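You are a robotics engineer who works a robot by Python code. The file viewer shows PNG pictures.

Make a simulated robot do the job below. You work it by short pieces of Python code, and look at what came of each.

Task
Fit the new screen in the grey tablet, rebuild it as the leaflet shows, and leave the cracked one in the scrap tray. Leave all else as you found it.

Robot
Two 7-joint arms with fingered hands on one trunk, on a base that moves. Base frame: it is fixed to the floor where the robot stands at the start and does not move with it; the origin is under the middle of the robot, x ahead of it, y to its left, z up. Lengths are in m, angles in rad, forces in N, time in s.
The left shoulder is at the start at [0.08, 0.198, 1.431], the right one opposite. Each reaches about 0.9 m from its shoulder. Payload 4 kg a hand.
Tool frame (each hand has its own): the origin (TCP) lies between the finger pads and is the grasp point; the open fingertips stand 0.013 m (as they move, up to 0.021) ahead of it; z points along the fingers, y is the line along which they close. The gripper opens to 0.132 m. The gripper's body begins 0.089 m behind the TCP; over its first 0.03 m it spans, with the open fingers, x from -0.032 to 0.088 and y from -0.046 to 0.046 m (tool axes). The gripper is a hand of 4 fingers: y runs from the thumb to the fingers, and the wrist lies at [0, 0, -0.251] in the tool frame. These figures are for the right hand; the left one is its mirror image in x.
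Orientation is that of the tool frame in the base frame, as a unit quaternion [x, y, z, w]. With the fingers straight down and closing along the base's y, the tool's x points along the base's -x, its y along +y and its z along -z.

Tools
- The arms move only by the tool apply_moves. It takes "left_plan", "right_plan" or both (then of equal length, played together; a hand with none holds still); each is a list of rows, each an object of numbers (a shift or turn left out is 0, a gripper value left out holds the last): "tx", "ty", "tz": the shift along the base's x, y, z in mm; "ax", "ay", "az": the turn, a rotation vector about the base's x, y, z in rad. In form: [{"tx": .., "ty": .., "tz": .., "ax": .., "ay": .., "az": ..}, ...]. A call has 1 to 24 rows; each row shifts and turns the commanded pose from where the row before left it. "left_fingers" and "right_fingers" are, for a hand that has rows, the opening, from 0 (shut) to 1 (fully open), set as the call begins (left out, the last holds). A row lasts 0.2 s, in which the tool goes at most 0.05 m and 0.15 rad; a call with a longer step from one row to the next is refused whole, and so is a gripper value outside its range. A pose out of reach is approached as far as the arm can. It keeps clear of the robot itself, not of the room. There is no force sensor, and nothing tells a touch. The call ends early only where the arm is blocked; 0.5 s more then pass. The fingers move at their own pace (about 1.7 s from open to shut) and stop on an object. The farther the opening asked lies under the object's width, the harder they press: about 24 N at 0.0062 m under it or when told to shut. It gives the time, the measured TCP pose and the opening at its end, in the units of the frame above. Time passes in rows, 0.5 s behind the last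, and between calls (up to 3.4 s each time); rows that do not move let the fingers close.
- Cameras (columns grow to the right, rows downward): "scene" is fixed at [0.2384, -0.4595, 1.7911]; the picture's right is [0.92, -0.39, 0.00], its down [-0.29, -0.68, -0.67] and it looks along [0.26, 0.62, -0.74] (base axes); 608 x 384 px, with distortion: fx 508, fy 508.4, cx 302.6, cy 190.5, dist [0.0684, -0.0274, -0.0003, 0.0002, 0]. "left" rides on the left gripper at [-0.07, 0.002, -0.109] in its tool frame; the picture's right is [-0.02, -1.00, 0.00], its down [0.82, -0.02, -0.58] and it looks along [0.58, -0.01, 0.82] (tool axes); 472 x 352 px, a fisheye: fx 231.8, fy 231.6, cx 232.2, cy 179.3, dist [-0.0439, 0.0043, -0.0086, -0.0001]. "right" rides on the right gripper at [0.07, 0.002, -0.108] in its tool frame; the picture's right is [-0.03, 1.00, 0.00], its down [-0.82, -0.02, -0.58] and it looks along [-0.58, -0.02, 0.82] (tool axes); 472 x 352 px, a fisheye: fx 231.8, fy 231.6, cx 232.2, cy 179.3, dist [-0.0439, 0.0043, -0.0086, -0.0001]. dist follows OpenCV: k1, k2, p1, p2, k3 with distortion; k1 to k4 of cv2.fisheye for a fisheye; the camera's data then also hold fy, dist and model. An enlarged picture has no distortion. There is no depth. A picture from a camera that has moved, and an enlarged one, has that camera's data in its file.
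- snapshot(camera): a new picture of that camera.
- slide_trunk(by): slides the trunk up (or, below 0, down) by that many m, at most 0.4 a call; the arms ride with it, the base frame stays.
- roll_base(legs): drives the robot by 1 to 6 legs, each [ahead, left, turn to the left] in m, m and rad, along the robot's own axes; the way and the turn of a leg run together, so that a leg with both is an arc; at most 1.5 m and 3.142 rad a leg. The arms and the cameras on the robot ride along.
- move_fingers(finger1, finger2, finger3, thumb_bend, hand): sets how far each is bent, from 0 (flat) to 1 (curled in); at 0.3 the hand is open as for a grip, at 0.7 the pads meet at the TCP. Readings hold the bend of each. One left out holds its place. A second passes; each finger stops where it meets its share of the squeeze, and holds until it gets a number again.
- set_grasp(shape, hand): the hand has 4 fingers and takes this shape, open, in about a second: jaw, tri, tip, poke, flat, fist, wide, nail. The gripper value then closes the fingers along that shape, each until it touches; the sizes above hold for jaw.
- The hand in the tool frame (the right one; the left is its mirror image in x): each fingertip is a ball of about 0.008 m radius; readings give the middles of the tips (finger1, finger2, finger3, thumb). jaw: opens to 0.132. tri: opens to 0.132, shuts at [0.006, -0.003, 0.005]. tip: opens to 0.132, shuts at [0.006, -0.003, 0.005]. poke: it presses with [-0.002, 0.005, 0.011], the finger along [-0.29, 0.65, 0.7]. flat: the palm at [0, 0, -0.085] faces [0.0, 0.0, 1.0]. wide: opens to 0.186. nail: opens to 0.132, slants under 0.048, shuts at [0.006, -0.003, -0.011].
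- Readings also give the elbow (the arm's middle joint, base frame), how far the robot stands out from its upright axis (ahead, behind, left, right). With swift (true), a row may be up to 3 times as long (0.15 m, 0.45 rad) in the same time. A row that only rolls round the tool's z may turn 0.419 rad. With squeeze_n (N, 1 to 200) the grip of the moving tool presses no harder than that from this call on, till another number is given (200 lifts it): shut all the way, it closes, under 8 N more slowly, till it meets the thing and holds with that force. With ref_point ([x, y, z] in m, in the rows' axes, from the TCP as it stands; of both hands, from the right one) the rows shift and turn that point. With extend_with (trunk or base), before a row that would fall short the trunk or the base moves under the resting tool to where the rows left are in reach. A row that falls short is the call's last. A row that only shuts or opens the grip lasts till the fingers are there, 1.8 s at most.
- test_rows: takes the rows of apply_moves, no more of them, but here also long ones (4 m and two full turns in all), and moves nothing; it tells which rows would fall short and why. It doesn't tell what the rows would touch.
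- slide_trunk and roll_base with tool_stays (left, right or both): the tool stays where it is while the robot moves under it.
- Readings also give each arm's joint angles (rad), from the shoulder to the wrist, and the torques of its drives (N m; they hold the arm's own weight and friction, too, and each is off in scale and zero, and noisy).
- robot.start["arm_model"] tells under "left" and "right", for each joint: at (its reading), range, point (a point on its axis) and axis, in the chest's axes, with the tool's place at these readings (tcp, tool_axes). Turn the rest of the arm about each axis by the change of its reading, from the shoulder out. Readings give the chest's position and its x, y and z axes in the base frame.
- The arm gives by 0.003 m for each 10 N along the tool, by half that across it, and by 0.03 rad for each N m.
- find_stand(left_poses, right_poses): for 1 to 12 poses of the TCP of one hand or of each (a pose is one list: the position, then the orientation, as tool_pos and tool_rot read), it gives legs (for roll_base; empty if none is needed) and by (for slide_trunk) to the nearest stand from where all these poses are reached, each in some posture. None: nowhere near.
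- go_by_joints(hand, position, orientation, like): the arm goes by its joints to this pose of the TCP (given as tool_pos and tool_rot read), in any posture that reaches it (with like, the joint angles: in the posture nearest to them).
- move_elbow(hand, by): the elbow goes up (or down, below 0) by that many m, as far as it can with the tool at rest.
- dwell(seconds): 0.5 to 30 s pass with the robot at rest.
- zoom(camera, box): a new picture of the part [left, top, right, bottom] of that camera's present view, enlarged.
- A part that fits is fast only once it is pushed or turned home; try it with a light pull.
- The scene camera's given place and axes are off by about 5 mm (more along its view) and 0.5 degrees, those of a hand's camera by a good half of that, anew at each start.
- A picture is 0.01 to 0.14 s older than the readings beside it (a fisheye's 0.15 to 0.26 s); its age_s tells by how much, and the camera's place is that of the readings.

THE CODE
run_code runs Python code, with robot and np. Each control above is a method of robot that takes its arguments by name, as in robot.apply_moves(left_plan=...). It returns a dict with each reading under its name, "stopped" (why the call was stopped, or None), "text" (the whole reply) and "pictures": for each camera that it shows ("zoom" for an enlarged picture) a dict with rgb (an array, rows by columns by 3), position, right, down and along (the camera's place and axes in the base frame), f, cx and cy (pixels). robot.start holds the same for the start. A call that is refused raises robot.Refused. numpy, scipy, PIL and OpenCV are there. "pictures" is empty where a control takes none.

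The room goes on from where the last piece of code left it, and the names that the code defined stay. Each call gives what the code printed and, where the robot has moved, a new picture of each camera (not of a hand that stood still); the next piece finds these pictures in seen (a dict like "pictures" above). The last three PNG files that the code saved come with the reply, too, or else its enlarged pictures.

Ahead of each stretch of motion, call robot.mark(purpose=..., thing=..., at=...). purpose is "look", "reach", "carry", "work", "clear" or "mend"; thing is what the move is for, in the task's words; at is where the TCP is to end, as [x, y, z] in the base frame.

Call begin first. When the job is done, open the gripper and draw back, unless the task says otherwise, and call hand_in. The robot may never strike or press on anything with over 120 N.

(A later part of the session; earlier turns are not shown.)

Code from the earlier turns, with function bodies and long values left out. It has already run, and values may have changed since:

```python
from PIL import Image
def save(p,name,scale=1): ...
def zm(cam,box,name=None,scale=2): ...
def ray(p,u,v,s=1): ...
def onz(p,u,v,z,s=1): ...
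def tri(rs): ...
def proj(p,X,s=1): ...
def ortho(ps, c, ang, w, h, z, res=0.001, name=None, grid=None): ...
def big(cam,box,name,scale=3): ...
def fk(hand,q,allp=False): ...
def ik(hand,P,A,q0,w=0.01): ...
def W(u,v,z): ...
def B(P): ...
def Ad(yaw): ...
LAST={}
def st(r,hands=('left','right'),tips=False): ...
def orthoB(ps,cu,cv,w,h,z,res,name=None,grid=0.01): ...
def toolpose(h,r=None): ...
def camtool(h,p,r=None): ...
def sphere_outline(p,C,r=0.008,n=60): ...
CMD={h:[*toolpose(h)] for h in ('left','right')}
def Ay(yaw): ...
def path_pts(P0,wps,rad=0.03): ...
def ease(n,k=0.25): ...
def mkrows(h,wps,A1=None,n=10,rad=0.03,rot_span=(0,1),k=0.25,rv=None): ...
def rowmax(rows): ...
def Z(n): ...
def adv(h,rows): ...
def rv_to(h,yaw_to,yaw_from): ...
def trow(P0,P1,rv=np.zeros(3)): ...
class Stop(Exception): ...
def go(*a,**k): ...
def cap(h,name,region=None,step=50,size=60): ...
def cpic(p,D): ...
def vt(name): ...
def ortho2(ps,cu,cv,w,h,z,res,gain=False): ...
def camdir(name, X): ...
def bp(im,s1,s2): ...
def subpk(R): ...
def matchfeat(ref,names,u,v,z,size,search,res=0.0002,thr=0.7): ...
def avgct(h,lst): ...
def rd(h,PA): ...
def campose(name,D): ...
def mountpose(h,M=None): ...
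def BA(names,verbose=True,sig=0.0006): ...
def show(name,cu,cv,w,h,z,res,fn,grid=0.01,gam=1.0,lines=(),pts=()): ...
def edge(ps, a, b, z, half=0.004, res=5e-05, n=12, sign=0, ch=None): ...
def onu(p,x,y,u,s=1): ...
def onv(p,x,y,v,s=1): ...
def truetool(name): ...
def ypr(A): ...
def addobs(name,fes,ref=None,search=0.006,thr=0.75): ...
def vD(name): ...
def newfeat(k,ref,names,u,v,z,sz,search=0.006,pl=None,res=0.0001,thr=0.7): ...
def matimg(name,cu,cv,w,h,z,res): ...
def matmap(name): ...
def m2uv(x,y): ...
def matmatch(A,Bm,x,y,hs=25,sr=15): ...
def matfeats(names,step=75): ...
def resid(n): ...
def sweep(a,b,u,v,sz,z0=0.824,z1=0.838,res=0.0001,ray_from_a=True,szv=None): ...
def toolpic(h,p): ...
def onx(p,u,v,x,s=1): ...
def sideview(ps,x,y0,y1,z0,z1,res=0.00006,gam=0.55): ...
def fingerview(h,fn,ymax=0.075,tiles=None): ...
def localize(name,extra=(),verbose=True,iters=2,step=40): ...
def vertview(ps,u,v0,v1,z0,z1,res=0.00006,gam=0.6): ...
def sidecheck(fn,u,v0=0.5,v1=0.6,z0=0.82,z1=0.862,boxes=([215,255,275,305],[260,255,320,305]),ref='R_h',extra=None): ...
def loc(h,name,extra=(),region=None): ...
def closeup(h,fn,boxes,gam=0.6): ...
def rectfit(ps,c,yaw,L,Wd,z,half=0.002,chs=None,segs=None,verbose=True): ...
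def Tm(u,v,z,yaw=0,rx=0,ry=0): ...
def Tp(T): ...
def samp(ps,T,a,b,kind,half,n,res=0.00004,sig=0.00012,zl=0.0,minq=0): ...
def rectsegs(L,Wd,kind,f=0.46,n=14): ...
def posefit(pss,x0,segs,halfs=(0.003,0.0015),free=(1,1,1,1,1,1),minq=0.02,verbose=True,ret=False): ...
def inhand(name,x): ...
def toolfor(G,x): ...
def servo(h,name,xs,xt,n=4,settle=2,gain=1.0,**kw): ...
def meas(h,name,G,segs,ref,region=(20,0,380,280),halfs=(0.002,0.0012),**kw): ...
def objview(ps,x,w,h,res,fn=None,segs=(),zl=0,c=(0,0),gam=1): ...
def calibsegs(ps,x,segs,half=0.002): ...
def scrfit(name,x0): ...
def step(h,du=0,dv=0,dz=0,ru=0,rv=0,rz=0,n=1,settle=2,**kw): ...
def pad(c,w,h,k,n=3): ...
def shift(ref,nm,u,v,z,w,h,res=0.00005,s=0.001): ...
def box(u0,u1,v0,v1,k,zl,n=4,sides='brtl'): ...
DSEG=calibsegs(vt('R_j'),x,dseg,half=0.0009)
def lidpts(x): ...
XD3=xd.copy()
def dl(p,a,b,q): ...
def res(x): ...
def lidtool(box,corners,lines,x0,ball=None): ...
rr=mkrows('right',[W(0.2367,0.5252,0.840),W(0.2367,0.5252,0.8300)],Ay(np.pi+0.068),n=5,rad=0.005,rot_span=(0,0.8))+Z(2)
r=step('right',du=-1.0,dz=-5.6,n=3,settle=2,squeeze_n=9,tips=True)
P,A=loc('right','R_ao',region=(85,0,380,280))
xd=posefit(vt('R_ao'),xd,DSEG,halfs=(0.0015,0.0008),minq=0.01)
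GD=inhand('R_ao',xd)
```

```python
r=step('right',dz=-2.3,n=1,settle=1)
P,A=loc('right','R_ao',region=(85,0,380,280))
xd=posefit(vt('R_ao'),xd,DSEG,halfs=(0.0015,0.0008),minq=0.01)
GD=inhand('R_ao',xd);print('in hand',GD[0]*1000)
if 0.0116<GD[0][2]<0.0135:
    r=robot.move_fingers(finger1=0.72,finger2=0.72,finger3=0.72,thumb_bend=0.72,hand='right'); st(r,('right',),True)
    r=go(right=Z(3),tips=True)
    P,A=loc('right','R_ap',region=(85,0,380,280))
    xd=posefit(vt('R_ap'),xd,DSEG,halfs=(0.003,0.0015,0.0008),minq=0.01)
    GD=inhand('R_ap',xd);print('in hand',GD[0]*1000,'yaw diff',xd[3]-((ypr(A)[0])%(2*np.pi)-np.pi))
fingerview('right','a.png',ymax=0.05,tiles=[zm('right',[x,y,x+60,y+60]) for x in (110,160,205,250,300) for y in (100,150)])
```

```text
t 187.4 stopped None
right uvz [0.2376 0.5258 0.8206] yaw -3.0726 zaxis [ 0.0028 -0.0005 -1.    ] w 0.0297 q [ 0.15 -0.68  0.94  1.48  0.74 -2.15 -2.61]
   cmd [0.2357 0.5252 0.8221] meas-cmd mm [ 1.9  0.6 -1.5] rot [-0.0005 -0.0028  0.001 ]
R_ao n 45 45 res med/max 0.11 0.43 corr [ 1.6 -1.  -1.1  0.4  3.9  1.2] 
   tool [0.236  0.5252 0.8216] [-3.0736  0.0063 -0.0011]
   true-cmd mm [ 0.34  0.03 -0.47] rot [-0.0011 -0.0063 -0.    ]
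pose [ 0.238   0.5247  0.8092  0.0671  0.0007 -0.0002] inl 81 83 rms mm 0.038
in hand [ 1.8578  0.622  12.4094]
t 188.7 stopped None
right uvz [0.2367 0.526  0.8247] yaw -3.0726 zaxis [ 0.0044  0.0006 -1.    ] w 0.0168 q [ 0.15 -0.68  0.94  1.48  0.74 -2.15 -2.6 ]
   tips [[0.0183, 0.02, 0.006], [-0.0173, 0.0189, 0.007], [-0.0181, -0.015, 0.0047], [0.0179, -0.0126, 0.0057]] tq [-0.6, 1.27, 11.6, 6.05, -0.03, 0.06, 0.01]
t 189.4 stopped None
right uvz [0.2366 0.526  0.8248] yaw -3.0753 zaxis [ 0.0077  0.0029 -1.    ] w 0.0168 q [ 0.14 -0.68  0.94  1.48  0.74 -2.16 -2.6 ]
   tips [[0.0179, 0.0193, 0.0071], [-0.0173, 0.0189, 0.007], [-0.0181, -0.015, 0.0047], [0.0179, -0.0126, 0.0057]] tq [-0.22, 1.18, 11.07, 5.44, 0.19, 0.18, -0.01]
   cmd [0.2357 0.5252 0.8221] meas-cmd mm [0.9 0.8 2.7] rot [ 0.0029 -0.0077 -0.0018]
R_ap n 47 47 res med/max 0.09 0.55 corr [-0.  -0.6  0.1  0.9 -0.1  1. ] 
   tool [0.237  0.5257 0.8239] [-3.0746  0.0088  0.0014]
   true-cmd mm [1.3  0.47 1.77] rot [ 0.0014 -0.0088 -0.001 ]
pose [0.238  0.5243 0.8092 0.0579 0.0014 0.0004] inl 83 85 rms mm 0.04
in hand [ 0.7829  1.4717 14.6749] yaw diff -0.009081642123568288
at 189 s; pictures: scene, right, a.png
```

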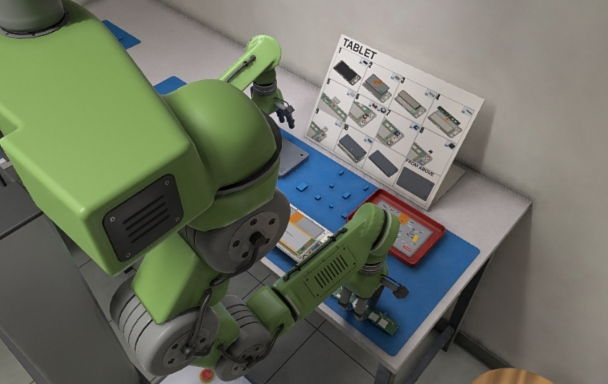

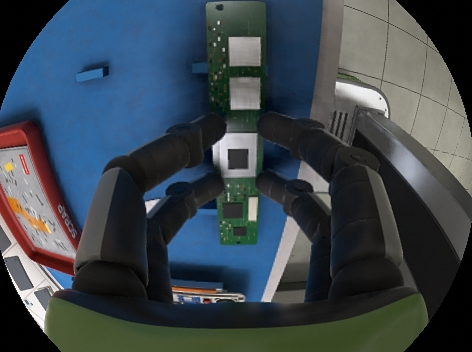

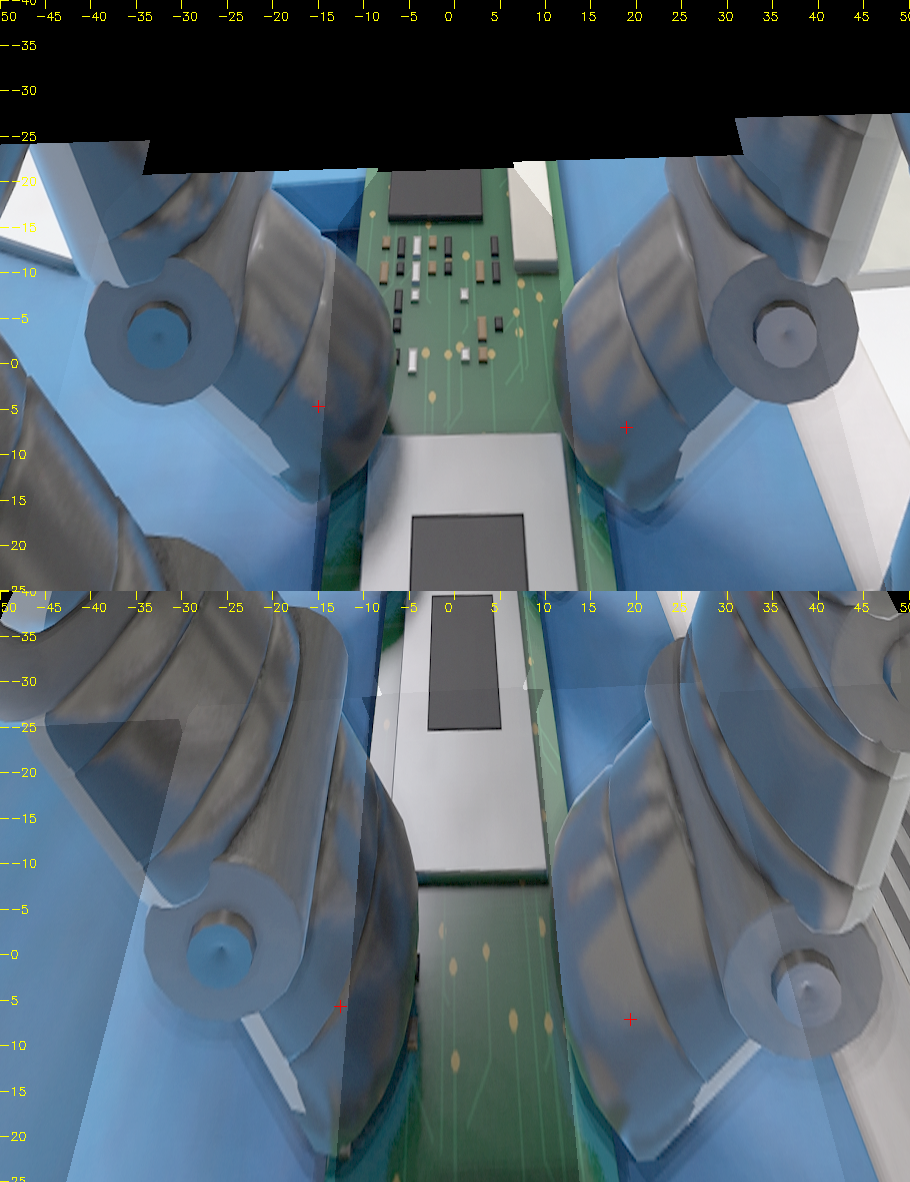

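```python
r=robot.move_fingers(finger1=0.643,finger2=0.643,finger3=0.643,thumb_bend=0.658,hand='right'); st(r,('right',),True)
r=go(right=Z(2),tips=True); print(LAST['right_bend'])
P,A=loc('right','R_aq',region=(85,0,380,280))
xd=posefit(vt('R_aq'),xd,DSEG,halfs=(0.003,0.0015,0.0008),minq=0.01)
GD=inhand('R_aq',xd);print('in hand',GD[0]*1000,'yaw diff',xd[3]-((ypr(A)[0])%(2*np.pi)-np.pi))
def rel(h,G,hw):
    out=[]
    for t in LAST[h+'_fingertips']:
        q=G[1].T@(np.array(t)-G[0]); out.append((round(q[0]*1000,1),round((abs(q[1])-hw)*1000,1),round(q[2]*1000,1)))
    print('tips in part frame (x, outside edge, above top):',out)
rel('right',GD,0.0149)
fingerview('right','a.png',ymax=0.05,tiles=[zm('right',[x,y,x+60,y+60]) for x in (110,160,205,250,300) for y in (100,150)])
```

```text
t 190.3 stopped None
right uvz [0.2381 0.5244 0.8227] yaw -3.0709 zaxis [ 0.0039 -0.0022 -1.    ] w 0.0211 q [ 0.15 -0.68  0.94  1.48  0.75 -2.16 -2.6 ]
   tips [[0.0182, 0.0185, 0.0054], [-0.0187, 0.0181, 0.0048], [-0.0174, -0.0162, 0.005], [0.0179, -0.0179, 0.0069]] tq [-0.28, 2.68, 13.02, 6.76, 0.02, 0.3, -0.01]
t 191.1 stopped None
right uvz [0.2371 0.5266 0.8227] yaw -3.0709 zaxis [ 0.0067 -0.0027 -1.    ] w 0.0195 q [ 0.14 -0.68  0.95  1.48  0.75 -2.16 -2.6 ]
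   tips [[0.0175, 0.018, 0.0058], [-0.0179, 0.0181, 0.0059], [-0.018, -0.0168, 0.0062], [0.0186, -0.0162, 0.006]] tq [-0.12, 1.64, 11.05, 5.96, 0.12, 0.13, -0.06]
   cmd [0.2357 0.5252 0.8221] meas-cmd mm [1.4 1.4 0.6] rot [-0.0027 -0.0067  0.0027]
[0.63, 0.64, 0.65, 0.66]
R_aq n 45 45 res med/max 0.1 0.46 corr [-0.5 -0.5  0.6 -0.8  1.2  0.5] 
   tool [0.2369 0.5255 0.8236] [-3.0737  0.008  -0.0008]
   true-cmd mm [1.19 0.27 1.45] rot [-0.0008 -0.008  -0.0001]
pose [0.238  0.5243 0.8092 0.0577 0.0034 0.0001] inl 83 85 rms mm 0.039
in hand [ 0.9153  1.198  14.344 ] yaw diff -0.010175759986873811
tips in part frame (x, outside edge, above top): [(np.float64(16.7), np.float64(1.7), np.float64(8.8)), (np.float64(-18.7), np.float64(2.2), np.float64(8.4)), (np.float64(-19.2), np.float64(2.9), np.float64(7.9)), (np.float64(17.4), np.float64(2.7), np.float64(8.4))]
at 191 s; pictures: scene, a.png
```

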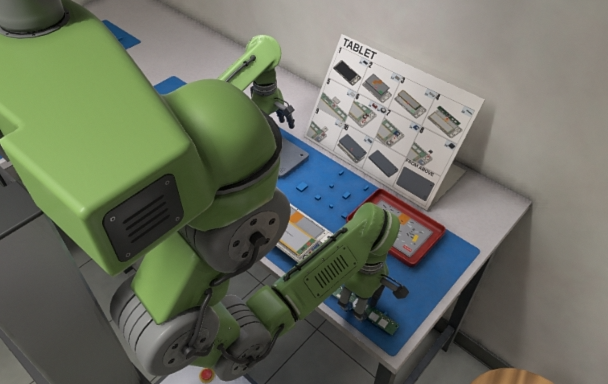

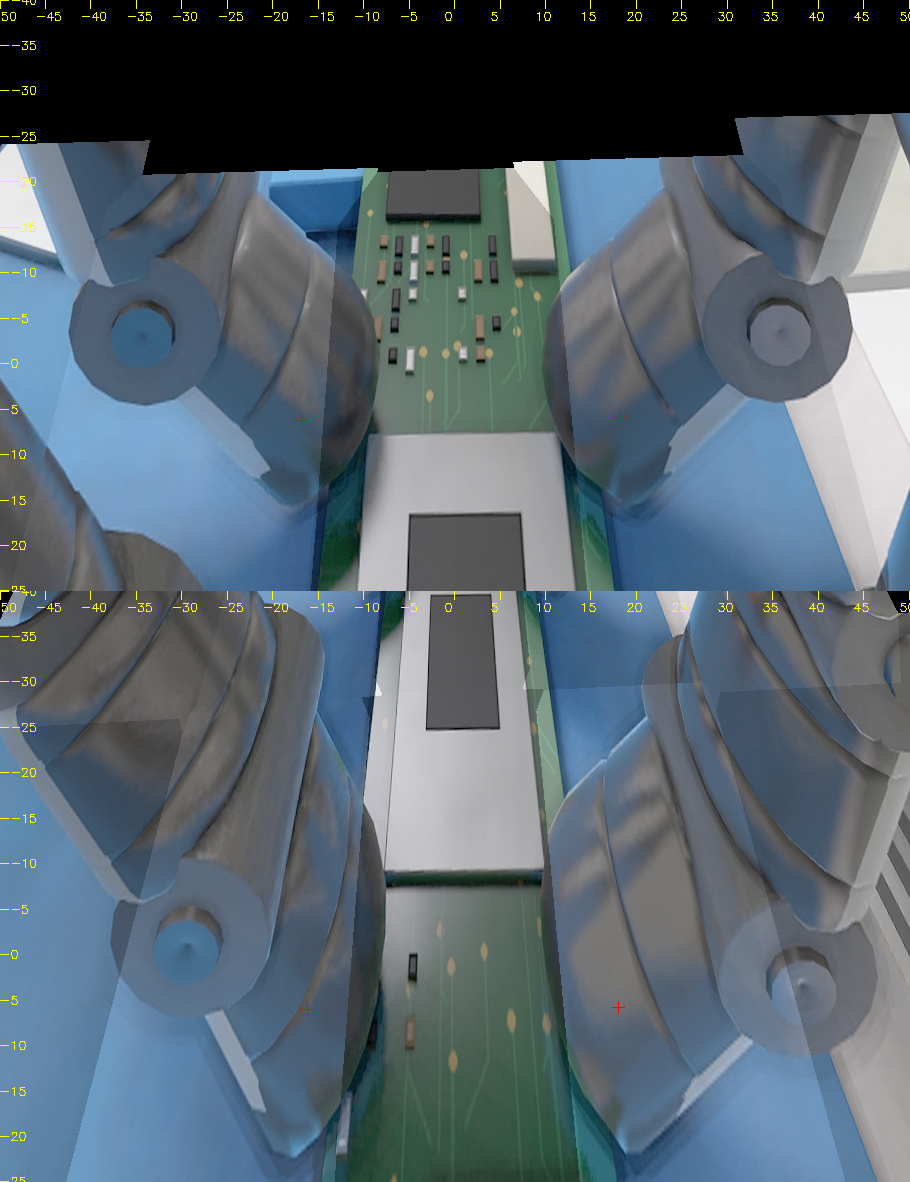

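```python
r=go(right=[dict(tz=0.4)],squeeze_n=14)
r=robot.move_fingers(finger1=0.672,finger2=0.672,finger3=0.684,thumb_bend=0.70,hand='right'); st(r,('right',),True)
r=go(right=Z(2),tips=True); print(LAST['right_bend'])
P,A=loc('right','R_ar',region=(85,0,380,280))
xd=posefit(vt('R_ar'),xd,DSEG,halfs=(0.003,0.0015,0.0008),minq=0.01)
GD=inhand('R_ar',xd);print('in hand',GD[0]*1000,'yaw diff',xd[3]-((ypr(A)[0])%(2*np.pi)-np.pi))
rel('right',GD,0.0149)
fingerview('right','a.png',ymax=0.05,tiles=[zm('right',[x,y,x+60,y+60]) for x in (110,160,205,250,300) for y in (100,150)])
```

```text
t 191.8 stopped None
right uvz [0.2372 0.526  0.8223] yaw -3.0754 zaxis [ 0.005  -0.0038 -1.    ] w 0.0205 q [ 0.14 -0.68  0.94  1.48  0.74 -2.16 -2.6 ]
   cmd [0.2357 0.5252 0.8225] meas-cmd mm [ 1.5  0.8 -0.2] rot [-0.0038 -0.005  -0.0018]
t 193.1 stopped None
right uvz [0.2374 0.5272 0.8257] yaw -3.0726 zaxis [ 0.0028 -0.0005 -1.    ] w 0.0115 q [ 0.15 -0.68  0.95  1.48  0.75 -2.16 -2.6 ]
   tips [[0.018, 0.0164, 0.0058], [-0.0183, 0.0159, 0.0062], [-0.0178, -0.0117, 0.0059], [0.018, -0.0101, 0.0062]] tq [0.5, 0.37, 9.92, 5.52, -0.14, -0.15, -0.05]
t 194.0 stopped None
right uvz [0.2362 0.5258 0.8242] yaw -3.0753 zaxis [ 0.0028 -0.0005 -1.    ] w 0.006 q [ 0.15 -0.68  0.95  1.48  0.75 -2.16 -2.6 ]
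   tips [[0.018, 0.0164, 0.0058], [-0.0181, 0.0142, 0.0059], [-0.0179, -0.0132, 0.0065], [0.018, -0.0051, 0.0037]] tq [-0.45, 1.2, 9.91, 5.73, -0.2, 0.13, -0.13]
   cmd [0.2357 0.5252 0.8225] meas-cmd mm [0.5 0.6 1.7] rot [-0.0005 -0.0028 -0.0018]
[0.65, 0.65, 0.67, 0.7]
R_ar n 47 47 res med/max 0.08 0.58 corr [ 0.2  0.1 -0.1  0.1  0.1  0.9] 
   tool [0.2369 0.5257 0.8243] [-3.0755  0.0037  0.0014]
   true-cmd mm [1.17 0.46 1.77] rot [ 0.0014 -0.0037 -0.0019]
pose [0.238  0.5242 0.8092 0.0589 0.0019 0.    ] inl 85 85 rms mm 0.041
in hand [ 0.9923  1.5183 15.1115] yaw diff -0.0072304336145002646
tips in part frame (x, outside edge, above top): [(np.float64(17.1), np.float64(-0.1), np.float64(9.4)), (np.float64(-19.0), np.float64(-2.1), np.float64(9.1)), (np.float64(-19.0), np.float64(-0.3), np.float64(8.5)), (np.float64(16.9), np.float64(-8.2), np.float64(11.5))]
at 194 s; pictures: scene, right, a.png
```

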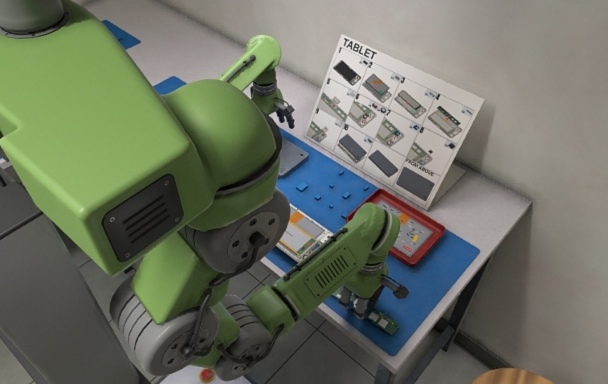

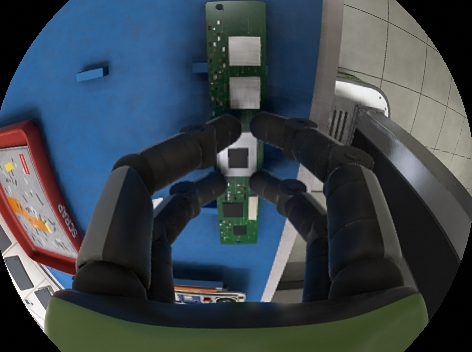

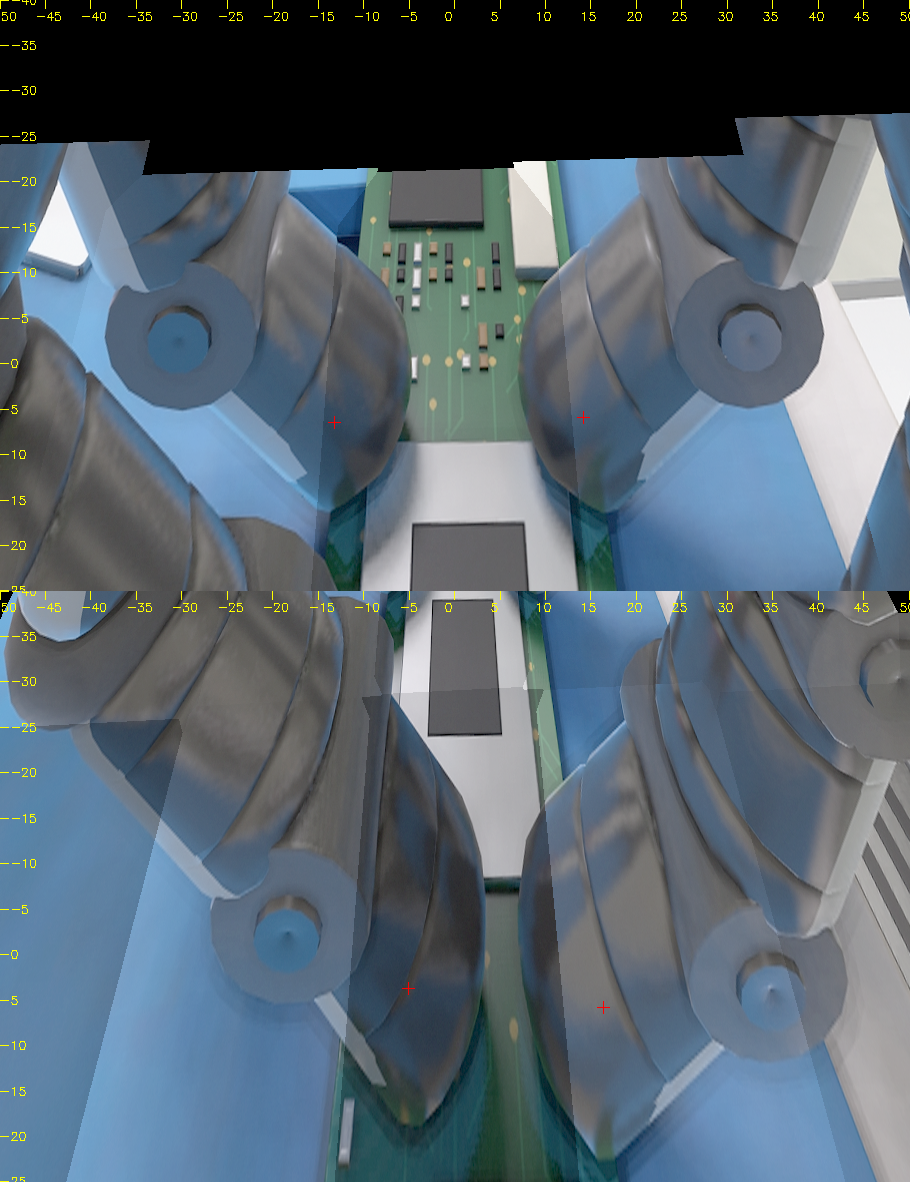

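```python
r=robot.move_fingers(finger1=0.655,thumb_bend=0.61,hand='right'); st(r,('right',),True)
r=go(right=Z(3),tips=True); print(LAST['right_bend'])
P,A=loc('right','R_as',region=(85,0,380,280))
xd=posefit(vt('R_as'),xd,DSEG,halfs=(0.003,0.0015,0.0008),minq=0.01)
GD=inhand('R_as',xd);print('in hand',GD[0]*1000,'yaw diff',xd[3]-((ypr(A)[0])%(2*np.pi)-np.pi))
rel('right',GD,0.0149)
fingerview('right','a.png',ymax=0.05,tiles=[zm('right',[x,y,x+60,y+60]) for x in (110,160,205,250,300) for y in (100,150)])
```

```text
t 194.9 stopped None
right uvz [0.2362 0.5258 0.8239] yaw -3.0726 zaxis [ 0.0016  0.0011 -1.    ] w 0.0232 q [ 0.15 -0.68  0.95  1.48  0.75 -2.16 -2.6 ]
   tips [[0.0175, 0.0175, 0.0054], [-0.0181, 0.0142, 0.0059], [-0.0179, -0.0132, 0.0065], [0.0175, -0.0203, 0.0041]] tq [0.34, 1.1, 10.61, 6.27, -0.22, 0.13, -0.02]
t 195.6 stopped None
right uvz [0.2362 0.526  0.824 ] yaw -3.0753 zaxis [ 0.0016  0.0011 -1.    ] w 0.0237 q [ 0.15 -0.68  0.95  1.48  0.75 -2.16 -2.6 ]
   tips [[0.0178, 0.0183, 0.0047], [-0.0181, 0.0142, 0.0059], [-0.0179, -0.0132, 0.0065], [0.018, -0.0195, 0.004]] tq [-0.08, 0.92, 10.49, 5.81, -0.21, 0.07, -0.02]
   cmd [0.2357 0.5252 0.8225] meas-cmd mm [0.5 0.8 1.5] rot [ 0.0011 -0.0016 -0.0018]
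[0.64, 0.65, 0.67, 0.62]
R_as n 43 43 res med/max 0.08 0.45 corr [ 1.4 -0.1  0.1  0.2  0.3  0.8] 
   tool [0.2368 0.5258 0.8242] [-3.0744  0.0033  0.0013]
   true-cmd mm [1.12 0.57 1.68] rot [ 0.0013 -0.0033 -0.0008]
pose [0.238  0.5242 0.8092 0.0589 0.002  0.0001] inl 82 85 rms mm 0.04
in hand [ 1.0198  1.6216 14.9871] yaw diff -0.008330157069826725
tips in part frame (x, outside edge, above top): [(np.float64(16.9), np.float64(1.6), np.float64(10.4)), (np.float64(-19.0), np.float64(-2.2), np.float64(9.0)), (np.float64(-19.1), np.float64(-0.2), np.float64(8.4)), (np.float64(16.8), np.float64(6.4), np.float64(11.0))]
at 196 s; pictures: scene, right, a.png
```

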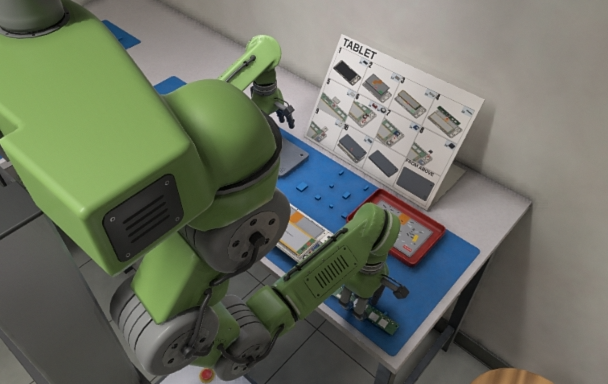

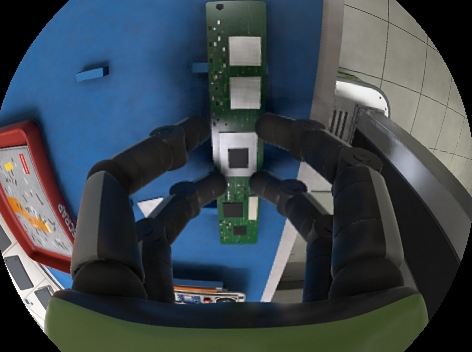

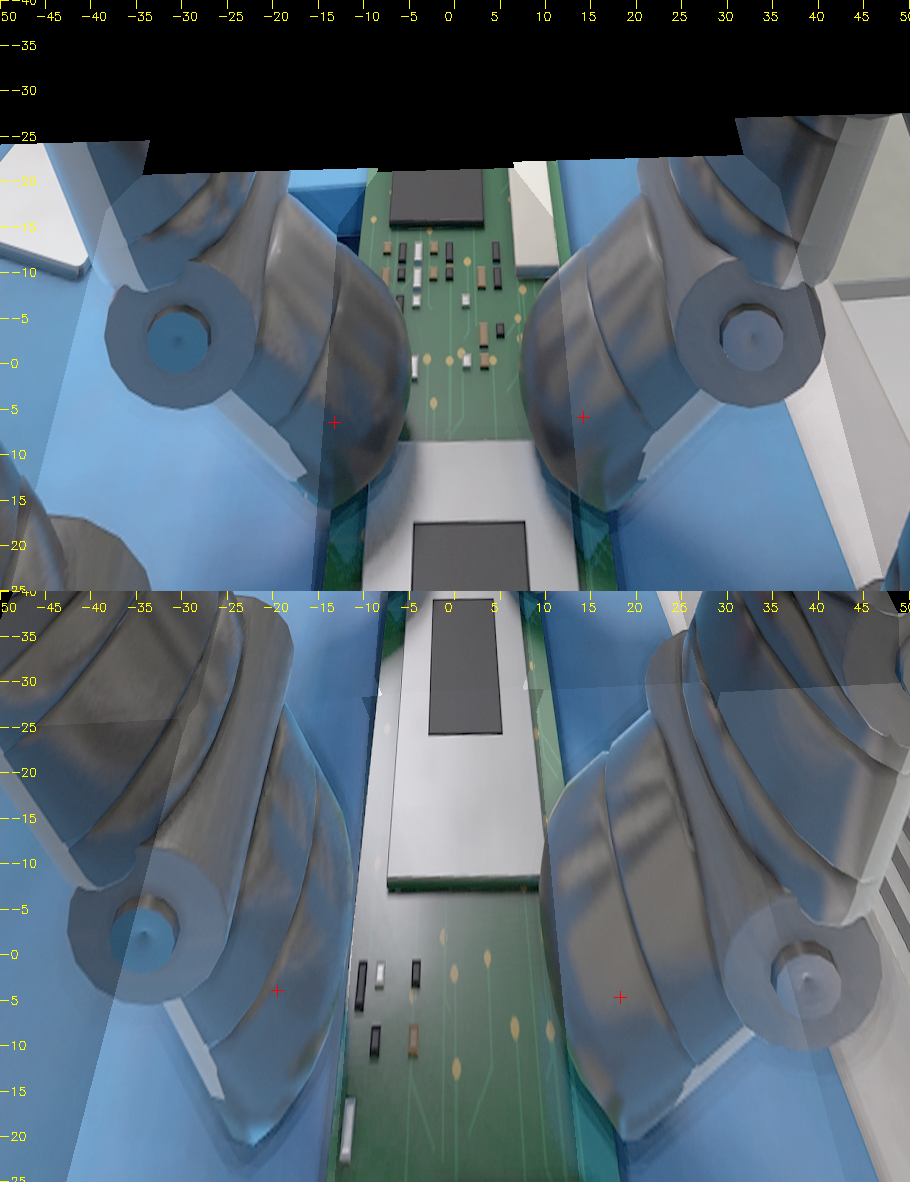

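```python
for k in ['right_tool_pos','right_tool_rot','right_grip_width','right_shape','right_bend','right_fingertips','right_joint torques']: print(k,LAST[k])
print(B(CMD['right'][0]))
p=robot.snapshot(camera='right')['pictures']['right']
Image.fromarray(p['rgb']).resize((944,704),Image.LANCZOS).save('a.png')
closeup('right','b.png',[[90,110,190,210],[290,110,390,210],[130,130,230,230],[250,130,350,230]])
p=robot.snapshot(camera='scene')['pictures']['scene']
Image.fromarray(p['rgb']).resize((1216,768),Image.LANCZOS).save('c.png')
```

```text
right_tool_pos [0.5765, 0.0069, 0.824]
right_tool_rot [0.86, -0.51, 0.001, 0.0]
right_grip_width 0.0237
right_shape fingers
right_bend [0.64, 0.65, 0.67, 0.62]
right_fingertips [[0.0178, 0.0183, 0.0047], [-0.0181, 0.0142, 0.0059], [-0.0179, -0.0132, 0.0065], [0.018, -0.0195, 0.004]]
right_joint torques [-0.08, 0.92, 10.49, 5.81, -0.21, 0.07, -0.02]
[0.2357 0.5252 0.8225]
at 196 s; pictures: a.png, b.png, c.png
```

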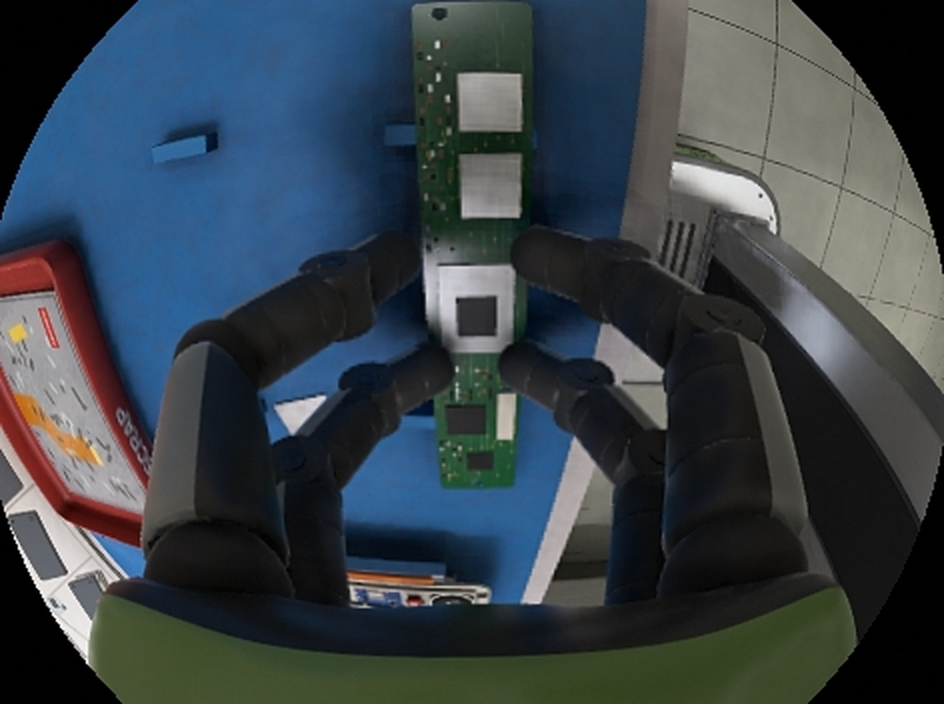

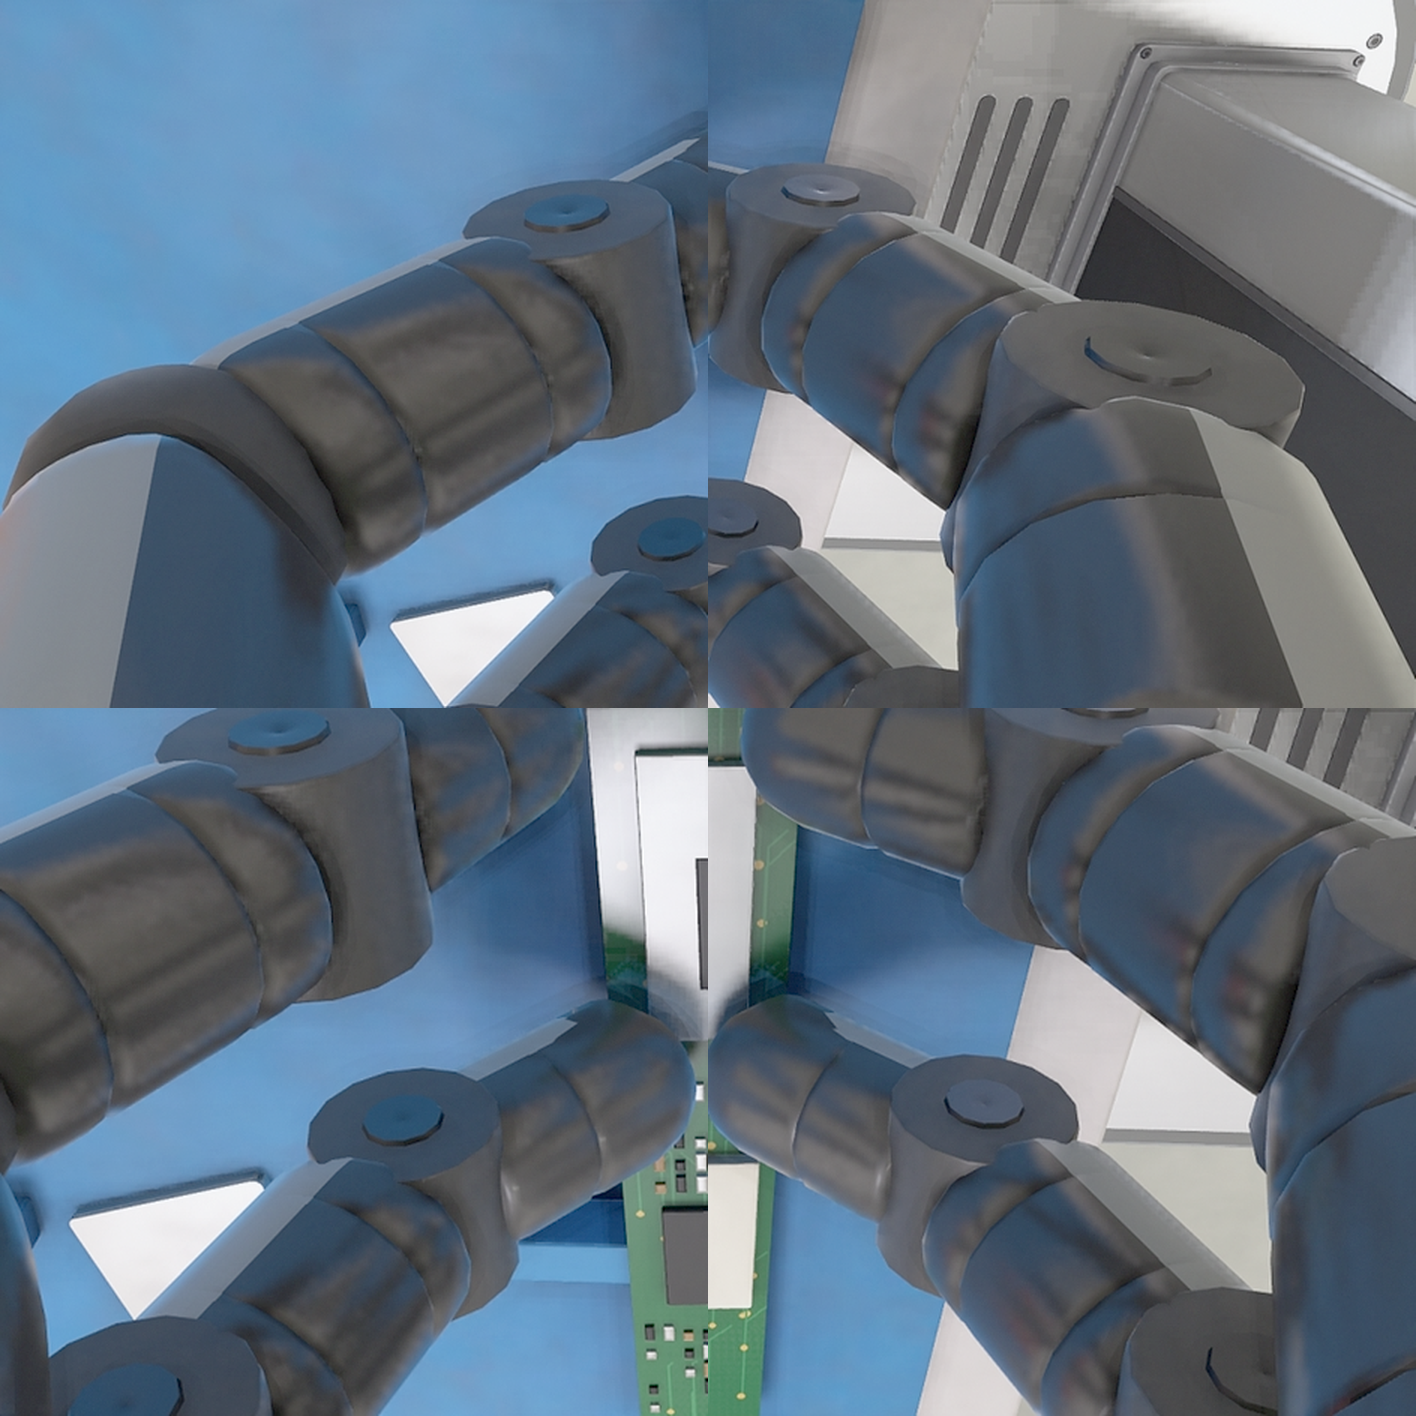

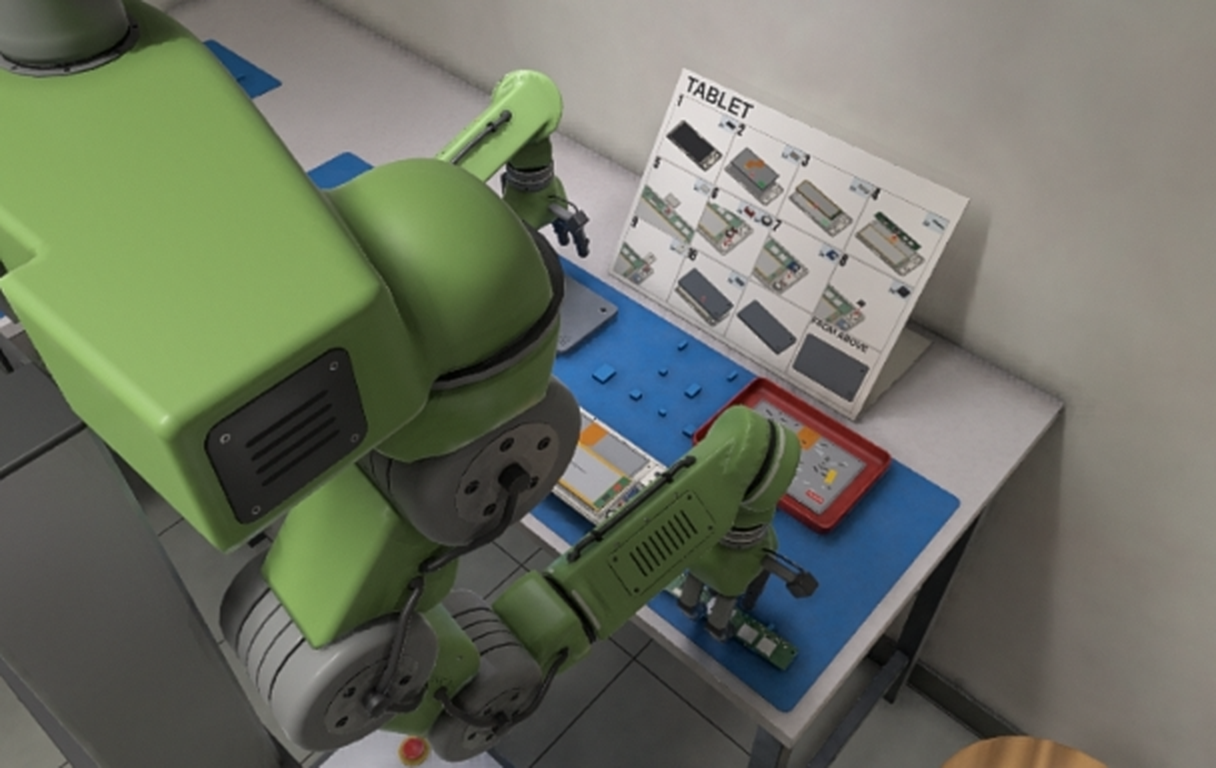

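```python
robot.mark(purpose='carry',thing='main board',at=list(W(-0.0206,0.6009,0.846)))
step('right',dz=5,n=2,settle=3)
x1=meas('right','R_at',GD,DSEG,np.array([0.238,0.5242,0.8092,0.0589,0,0]),region=(85,0,380,280),minq=0.01)
print(LAST['right_fingertips'],LAST['right_bend'])
objview(vt('R_at'),x1,0.2,0.06,0.00015,'a.png',DSEG)
```

```text
t 196.7 stopped None
right uvz [0.2358 0.527  0.8279] yaw -3.0726 zaxis [ 0.0056 -0.001  -1.    ] w 0.0237 q [ 0.15 -0.69  0.96  1.48  0.76 -2.18 -2.59]
   cmd [0.2357 0.5252 0.8275] meas-cmd mm [0.1 1.8 0.4] rot [-0.001  -0.0056  0.001 ]
R_at n 42 42 res med/max 0.08 0.44 corr [ 0.8  0.2  1.  -1.2  1.1  0.4] 
   tool [0.237  0.5259 0.828 ] [-3.0733  0.0071 -0.0009]
   true-cmd mm [1.27 0.74 0.49] rot [-0.0009 -0.0071  0.0003]
pose [ 0.2382  0.5245  0.8125  0.0635 -0.0008 -0.0039] inl 84 85 rms mm 0.045
in-hand change [-0.02  0.1  -0.51  3.52 -0.35 -0.41]
ERR (u,v,z,yaw,roll,pitch) [ 0.18  0.28  3.31  4.64 -0.84 -3.91]
[[0.0178, 0.0183, 0.0047], [-0.0181, 0.0142, 0.0059], [-0.0179, -0.0132, 0.0065], [0.018, -0.0195, 0.004]] [0.64, 0.65, 0.67, 0.62]
at 197 s; pictures: scene, right, a.png
```

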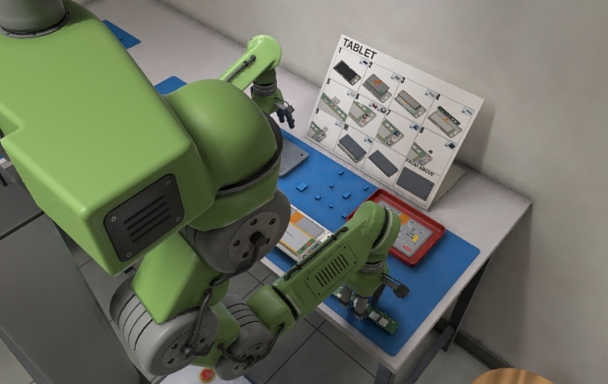

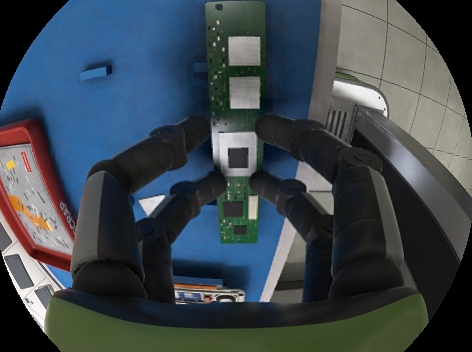

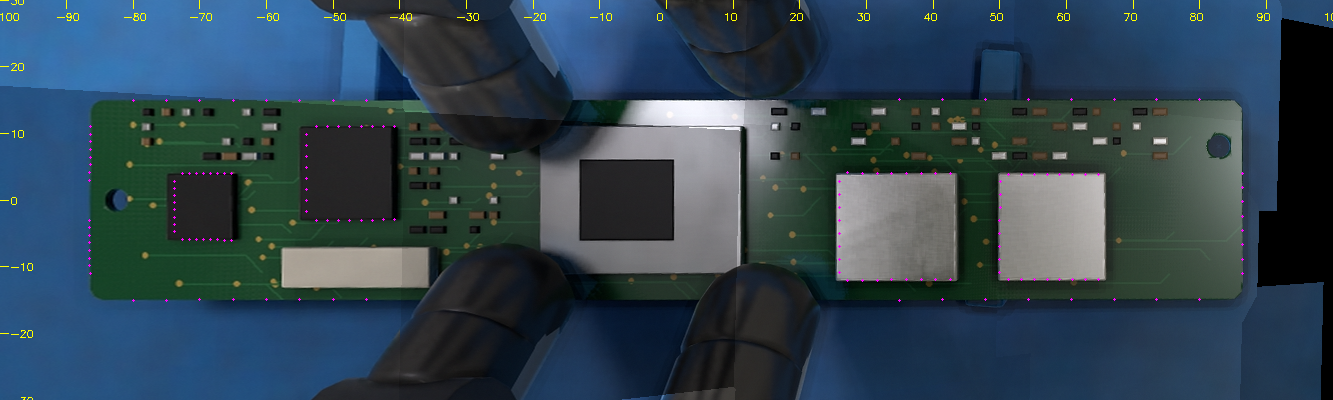

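```python
GD=inhand('R_at',x1); print(GD[0]*1000); rel('right',GD,0.0149)
r=robot.dwell(seconds=2.0)
try: st(r)
except Exception as e: print(e)
x2=meas('right','R_au',GD,DSEG,x1,region=(85,0,380,280),minq=0.01)
print(LAST['right_fingertips'],LAST['right_bend'])
objview(vt('R_au'),x2,0.2,0.06,0.00015,'a.png',DSEG)
```

```text
[ 1.0026  1.5165 15.4924]
tips in part frame (x, outside edge, above top): [(np.float64(16.8), np.float64(1.8), np.float64(10.9)), (np.float64(-19.1), np.float64(-2.1), np.float64(9.5)), (np.float64(-19.0), np.float64(-0.3), np.float64(8.9)), (np.float64(16.9), np.float64(6.2), np.float64(11.5))]
t 198.7 stopped None
left uvz [-0.2532  0.7395  0.869 ] yaw 0.0007 zaxis [-0.0023 -0.0038 -1.    ] w 0.1308 q [ 0.1   0.2   0.74  0.79  0.74 -2.15  0.64]
right uvz [0.2358 0.527  0.8278] yaw -3.0726 zaxis [ 0.0039 -0.0022 -1.    ] w 0.0237 q [ 0.15 -0.69  0.96  1.48  0.76 -2.17 -2.59]
R_au n 44 44 res med/max 0.09 0.59 corr [ 0.6  0.1  0.9 -1.3  1.1  0.6] 
   tool [0.2369 0.5261 0.8277] [-3.0734  0.0067 -0.0009]
   true-cmd mm [1.25 0.89 0.2 ] rot [-0.0009 -0.0067  0.0002]
pose [ 0.2381  0.5247  0.8121  0.066  -0.0021 -0.0039] inl 84 85 rms mm 0.048
in-hand change [-0.03  0.11 -0.14  2.55 -1.3  -0.36]
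ERR (u,v,z,yaw,roll,pitch) [-0.06  0.26 -0.42  2.43 -1.23  0.05]
[[0.0178, 0.0183, 0.0047], [-0.0181, 0.0142, 0.0059], [-0.0179, -0.0132, 0.0065], [0.018, -0.0195, 0.004]] [0.64, 0.65, 0.67, 0.62]
at 199 s; pictures: scene, a.png
```

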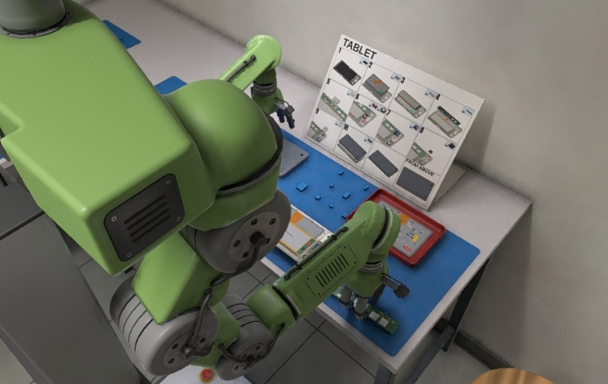

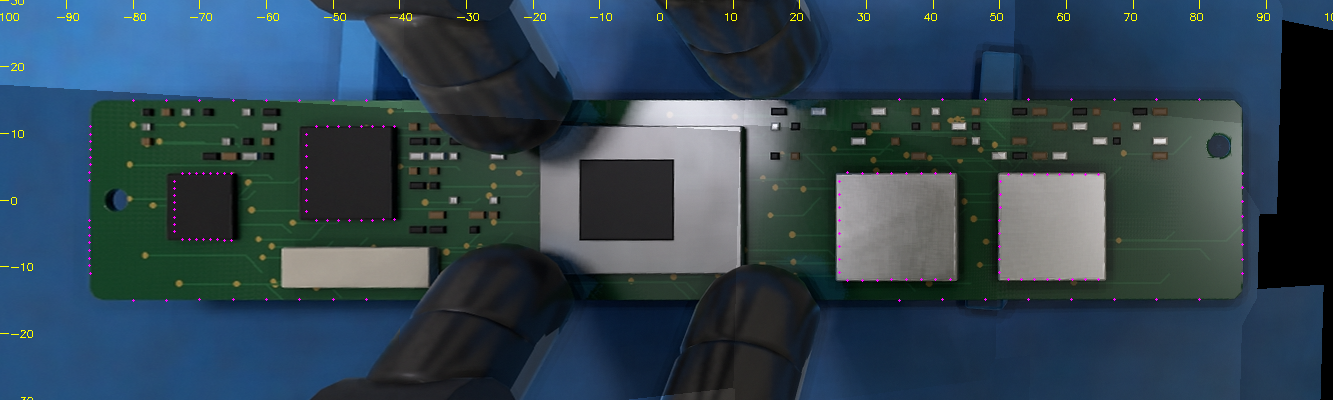

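```python
GD2=inhand('R_au',x2); print(GD2[0]*1000)
r=robot.dwell(seconds=3.0); st(r)
x3=meas('right','R_av',GD2,DSEG,x2,region=(85,0,380,280),minq=0.01)
GD3=inhand('R_av',x3); print(GD3[0]*1000)
print(LAST['right_fingertips'],r['right_fingertips'],LAST['right_bend'])
for G in (GD,GD2,GD3):
    print([np.round((G[0]+G[1]@np.array(q))*1000,2) for q in ([-0.019,-0.0149,0],[-0.019,0.0149,0],[0.017,-0.0149,0])])
closeup('right','b.png',[[195,105,235,145],[245,105,285,145],[200,160,240,200],[240,160,280,200]])
```

```text
[ 0.9749  1.4055 15.6276]
t 201.7 stopped None
left uvz [-0.2532  0.7395  0.869 ] yaw 0.0007 zaxis [-0.0023 -0.0038 -1.    ] w 0.1308 q [ 0.1   0.2   0.74  0.79  0.74 -2.15  0.64]
right uvz [0.2359 0.5271 0.8277] yaw -3.0726 zaxis [ 0.0039 -0.0022 -1.    ] w 0.0237 q [ 0.15 -0.69  0.96  1.48  0.76 -2.17 -2.59]
R_av n 43 43 res med/max 0.08 0.55 corr [-0.1 -0.   0.4 -1.3  0.9  0.6] 
   tool [0.237  0.5261 0.8276] [-3.0731  0.006  -0.0006]
   true-cmd mm [1.31 0.91 0.09] rot [-0.0006 -0.006   0.0005]
pose [ 0.2382  0.5249  0.8119  0.0668 -0.0012  0.0005] inl 83 85 rms mm 0.046
in-hand change [-0.01  0.09 -0.08  0.5   0.55  3.72]
ERR (u,v,z,yaw,roll,pitch) [ 0.05  0.12 -0.19  0.8   0.89  4.37]
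[ 0.9753  1.3122 15.7108]
[[0.0178, 0.0183, 0.0047], [-0.0181, 0.0142, 0.0059], [-0.0179, -0.0132, 0.0065], [0.018, -0.0195, 0.004]] [[0.0178, 0.0183, 0.0047], [-0.0181, 0.0142, 0.0059], [-0.0179, -0.0132, 0.0065], [0.018, -0.0195, 0.004]] [0.64, 0.65, 0.67, 0.62]
[array([-18.07,  16.33,  15.44]), array([-17.93, -13.47,  15.43]), array([17.93, 16.5 , 15.55])]
[array([-18.06,  16.26,  15.56]), array([-17.99, -13.54,  15.59]), array([17.94, 16.34, 15.66])]
[array([-18.05,  16.18,  15.59]), array([-18.  , -13.62,  15.59]), array([17.95, 16.24, 15.82])]
at 202 s; pictures: scene, b.png
```

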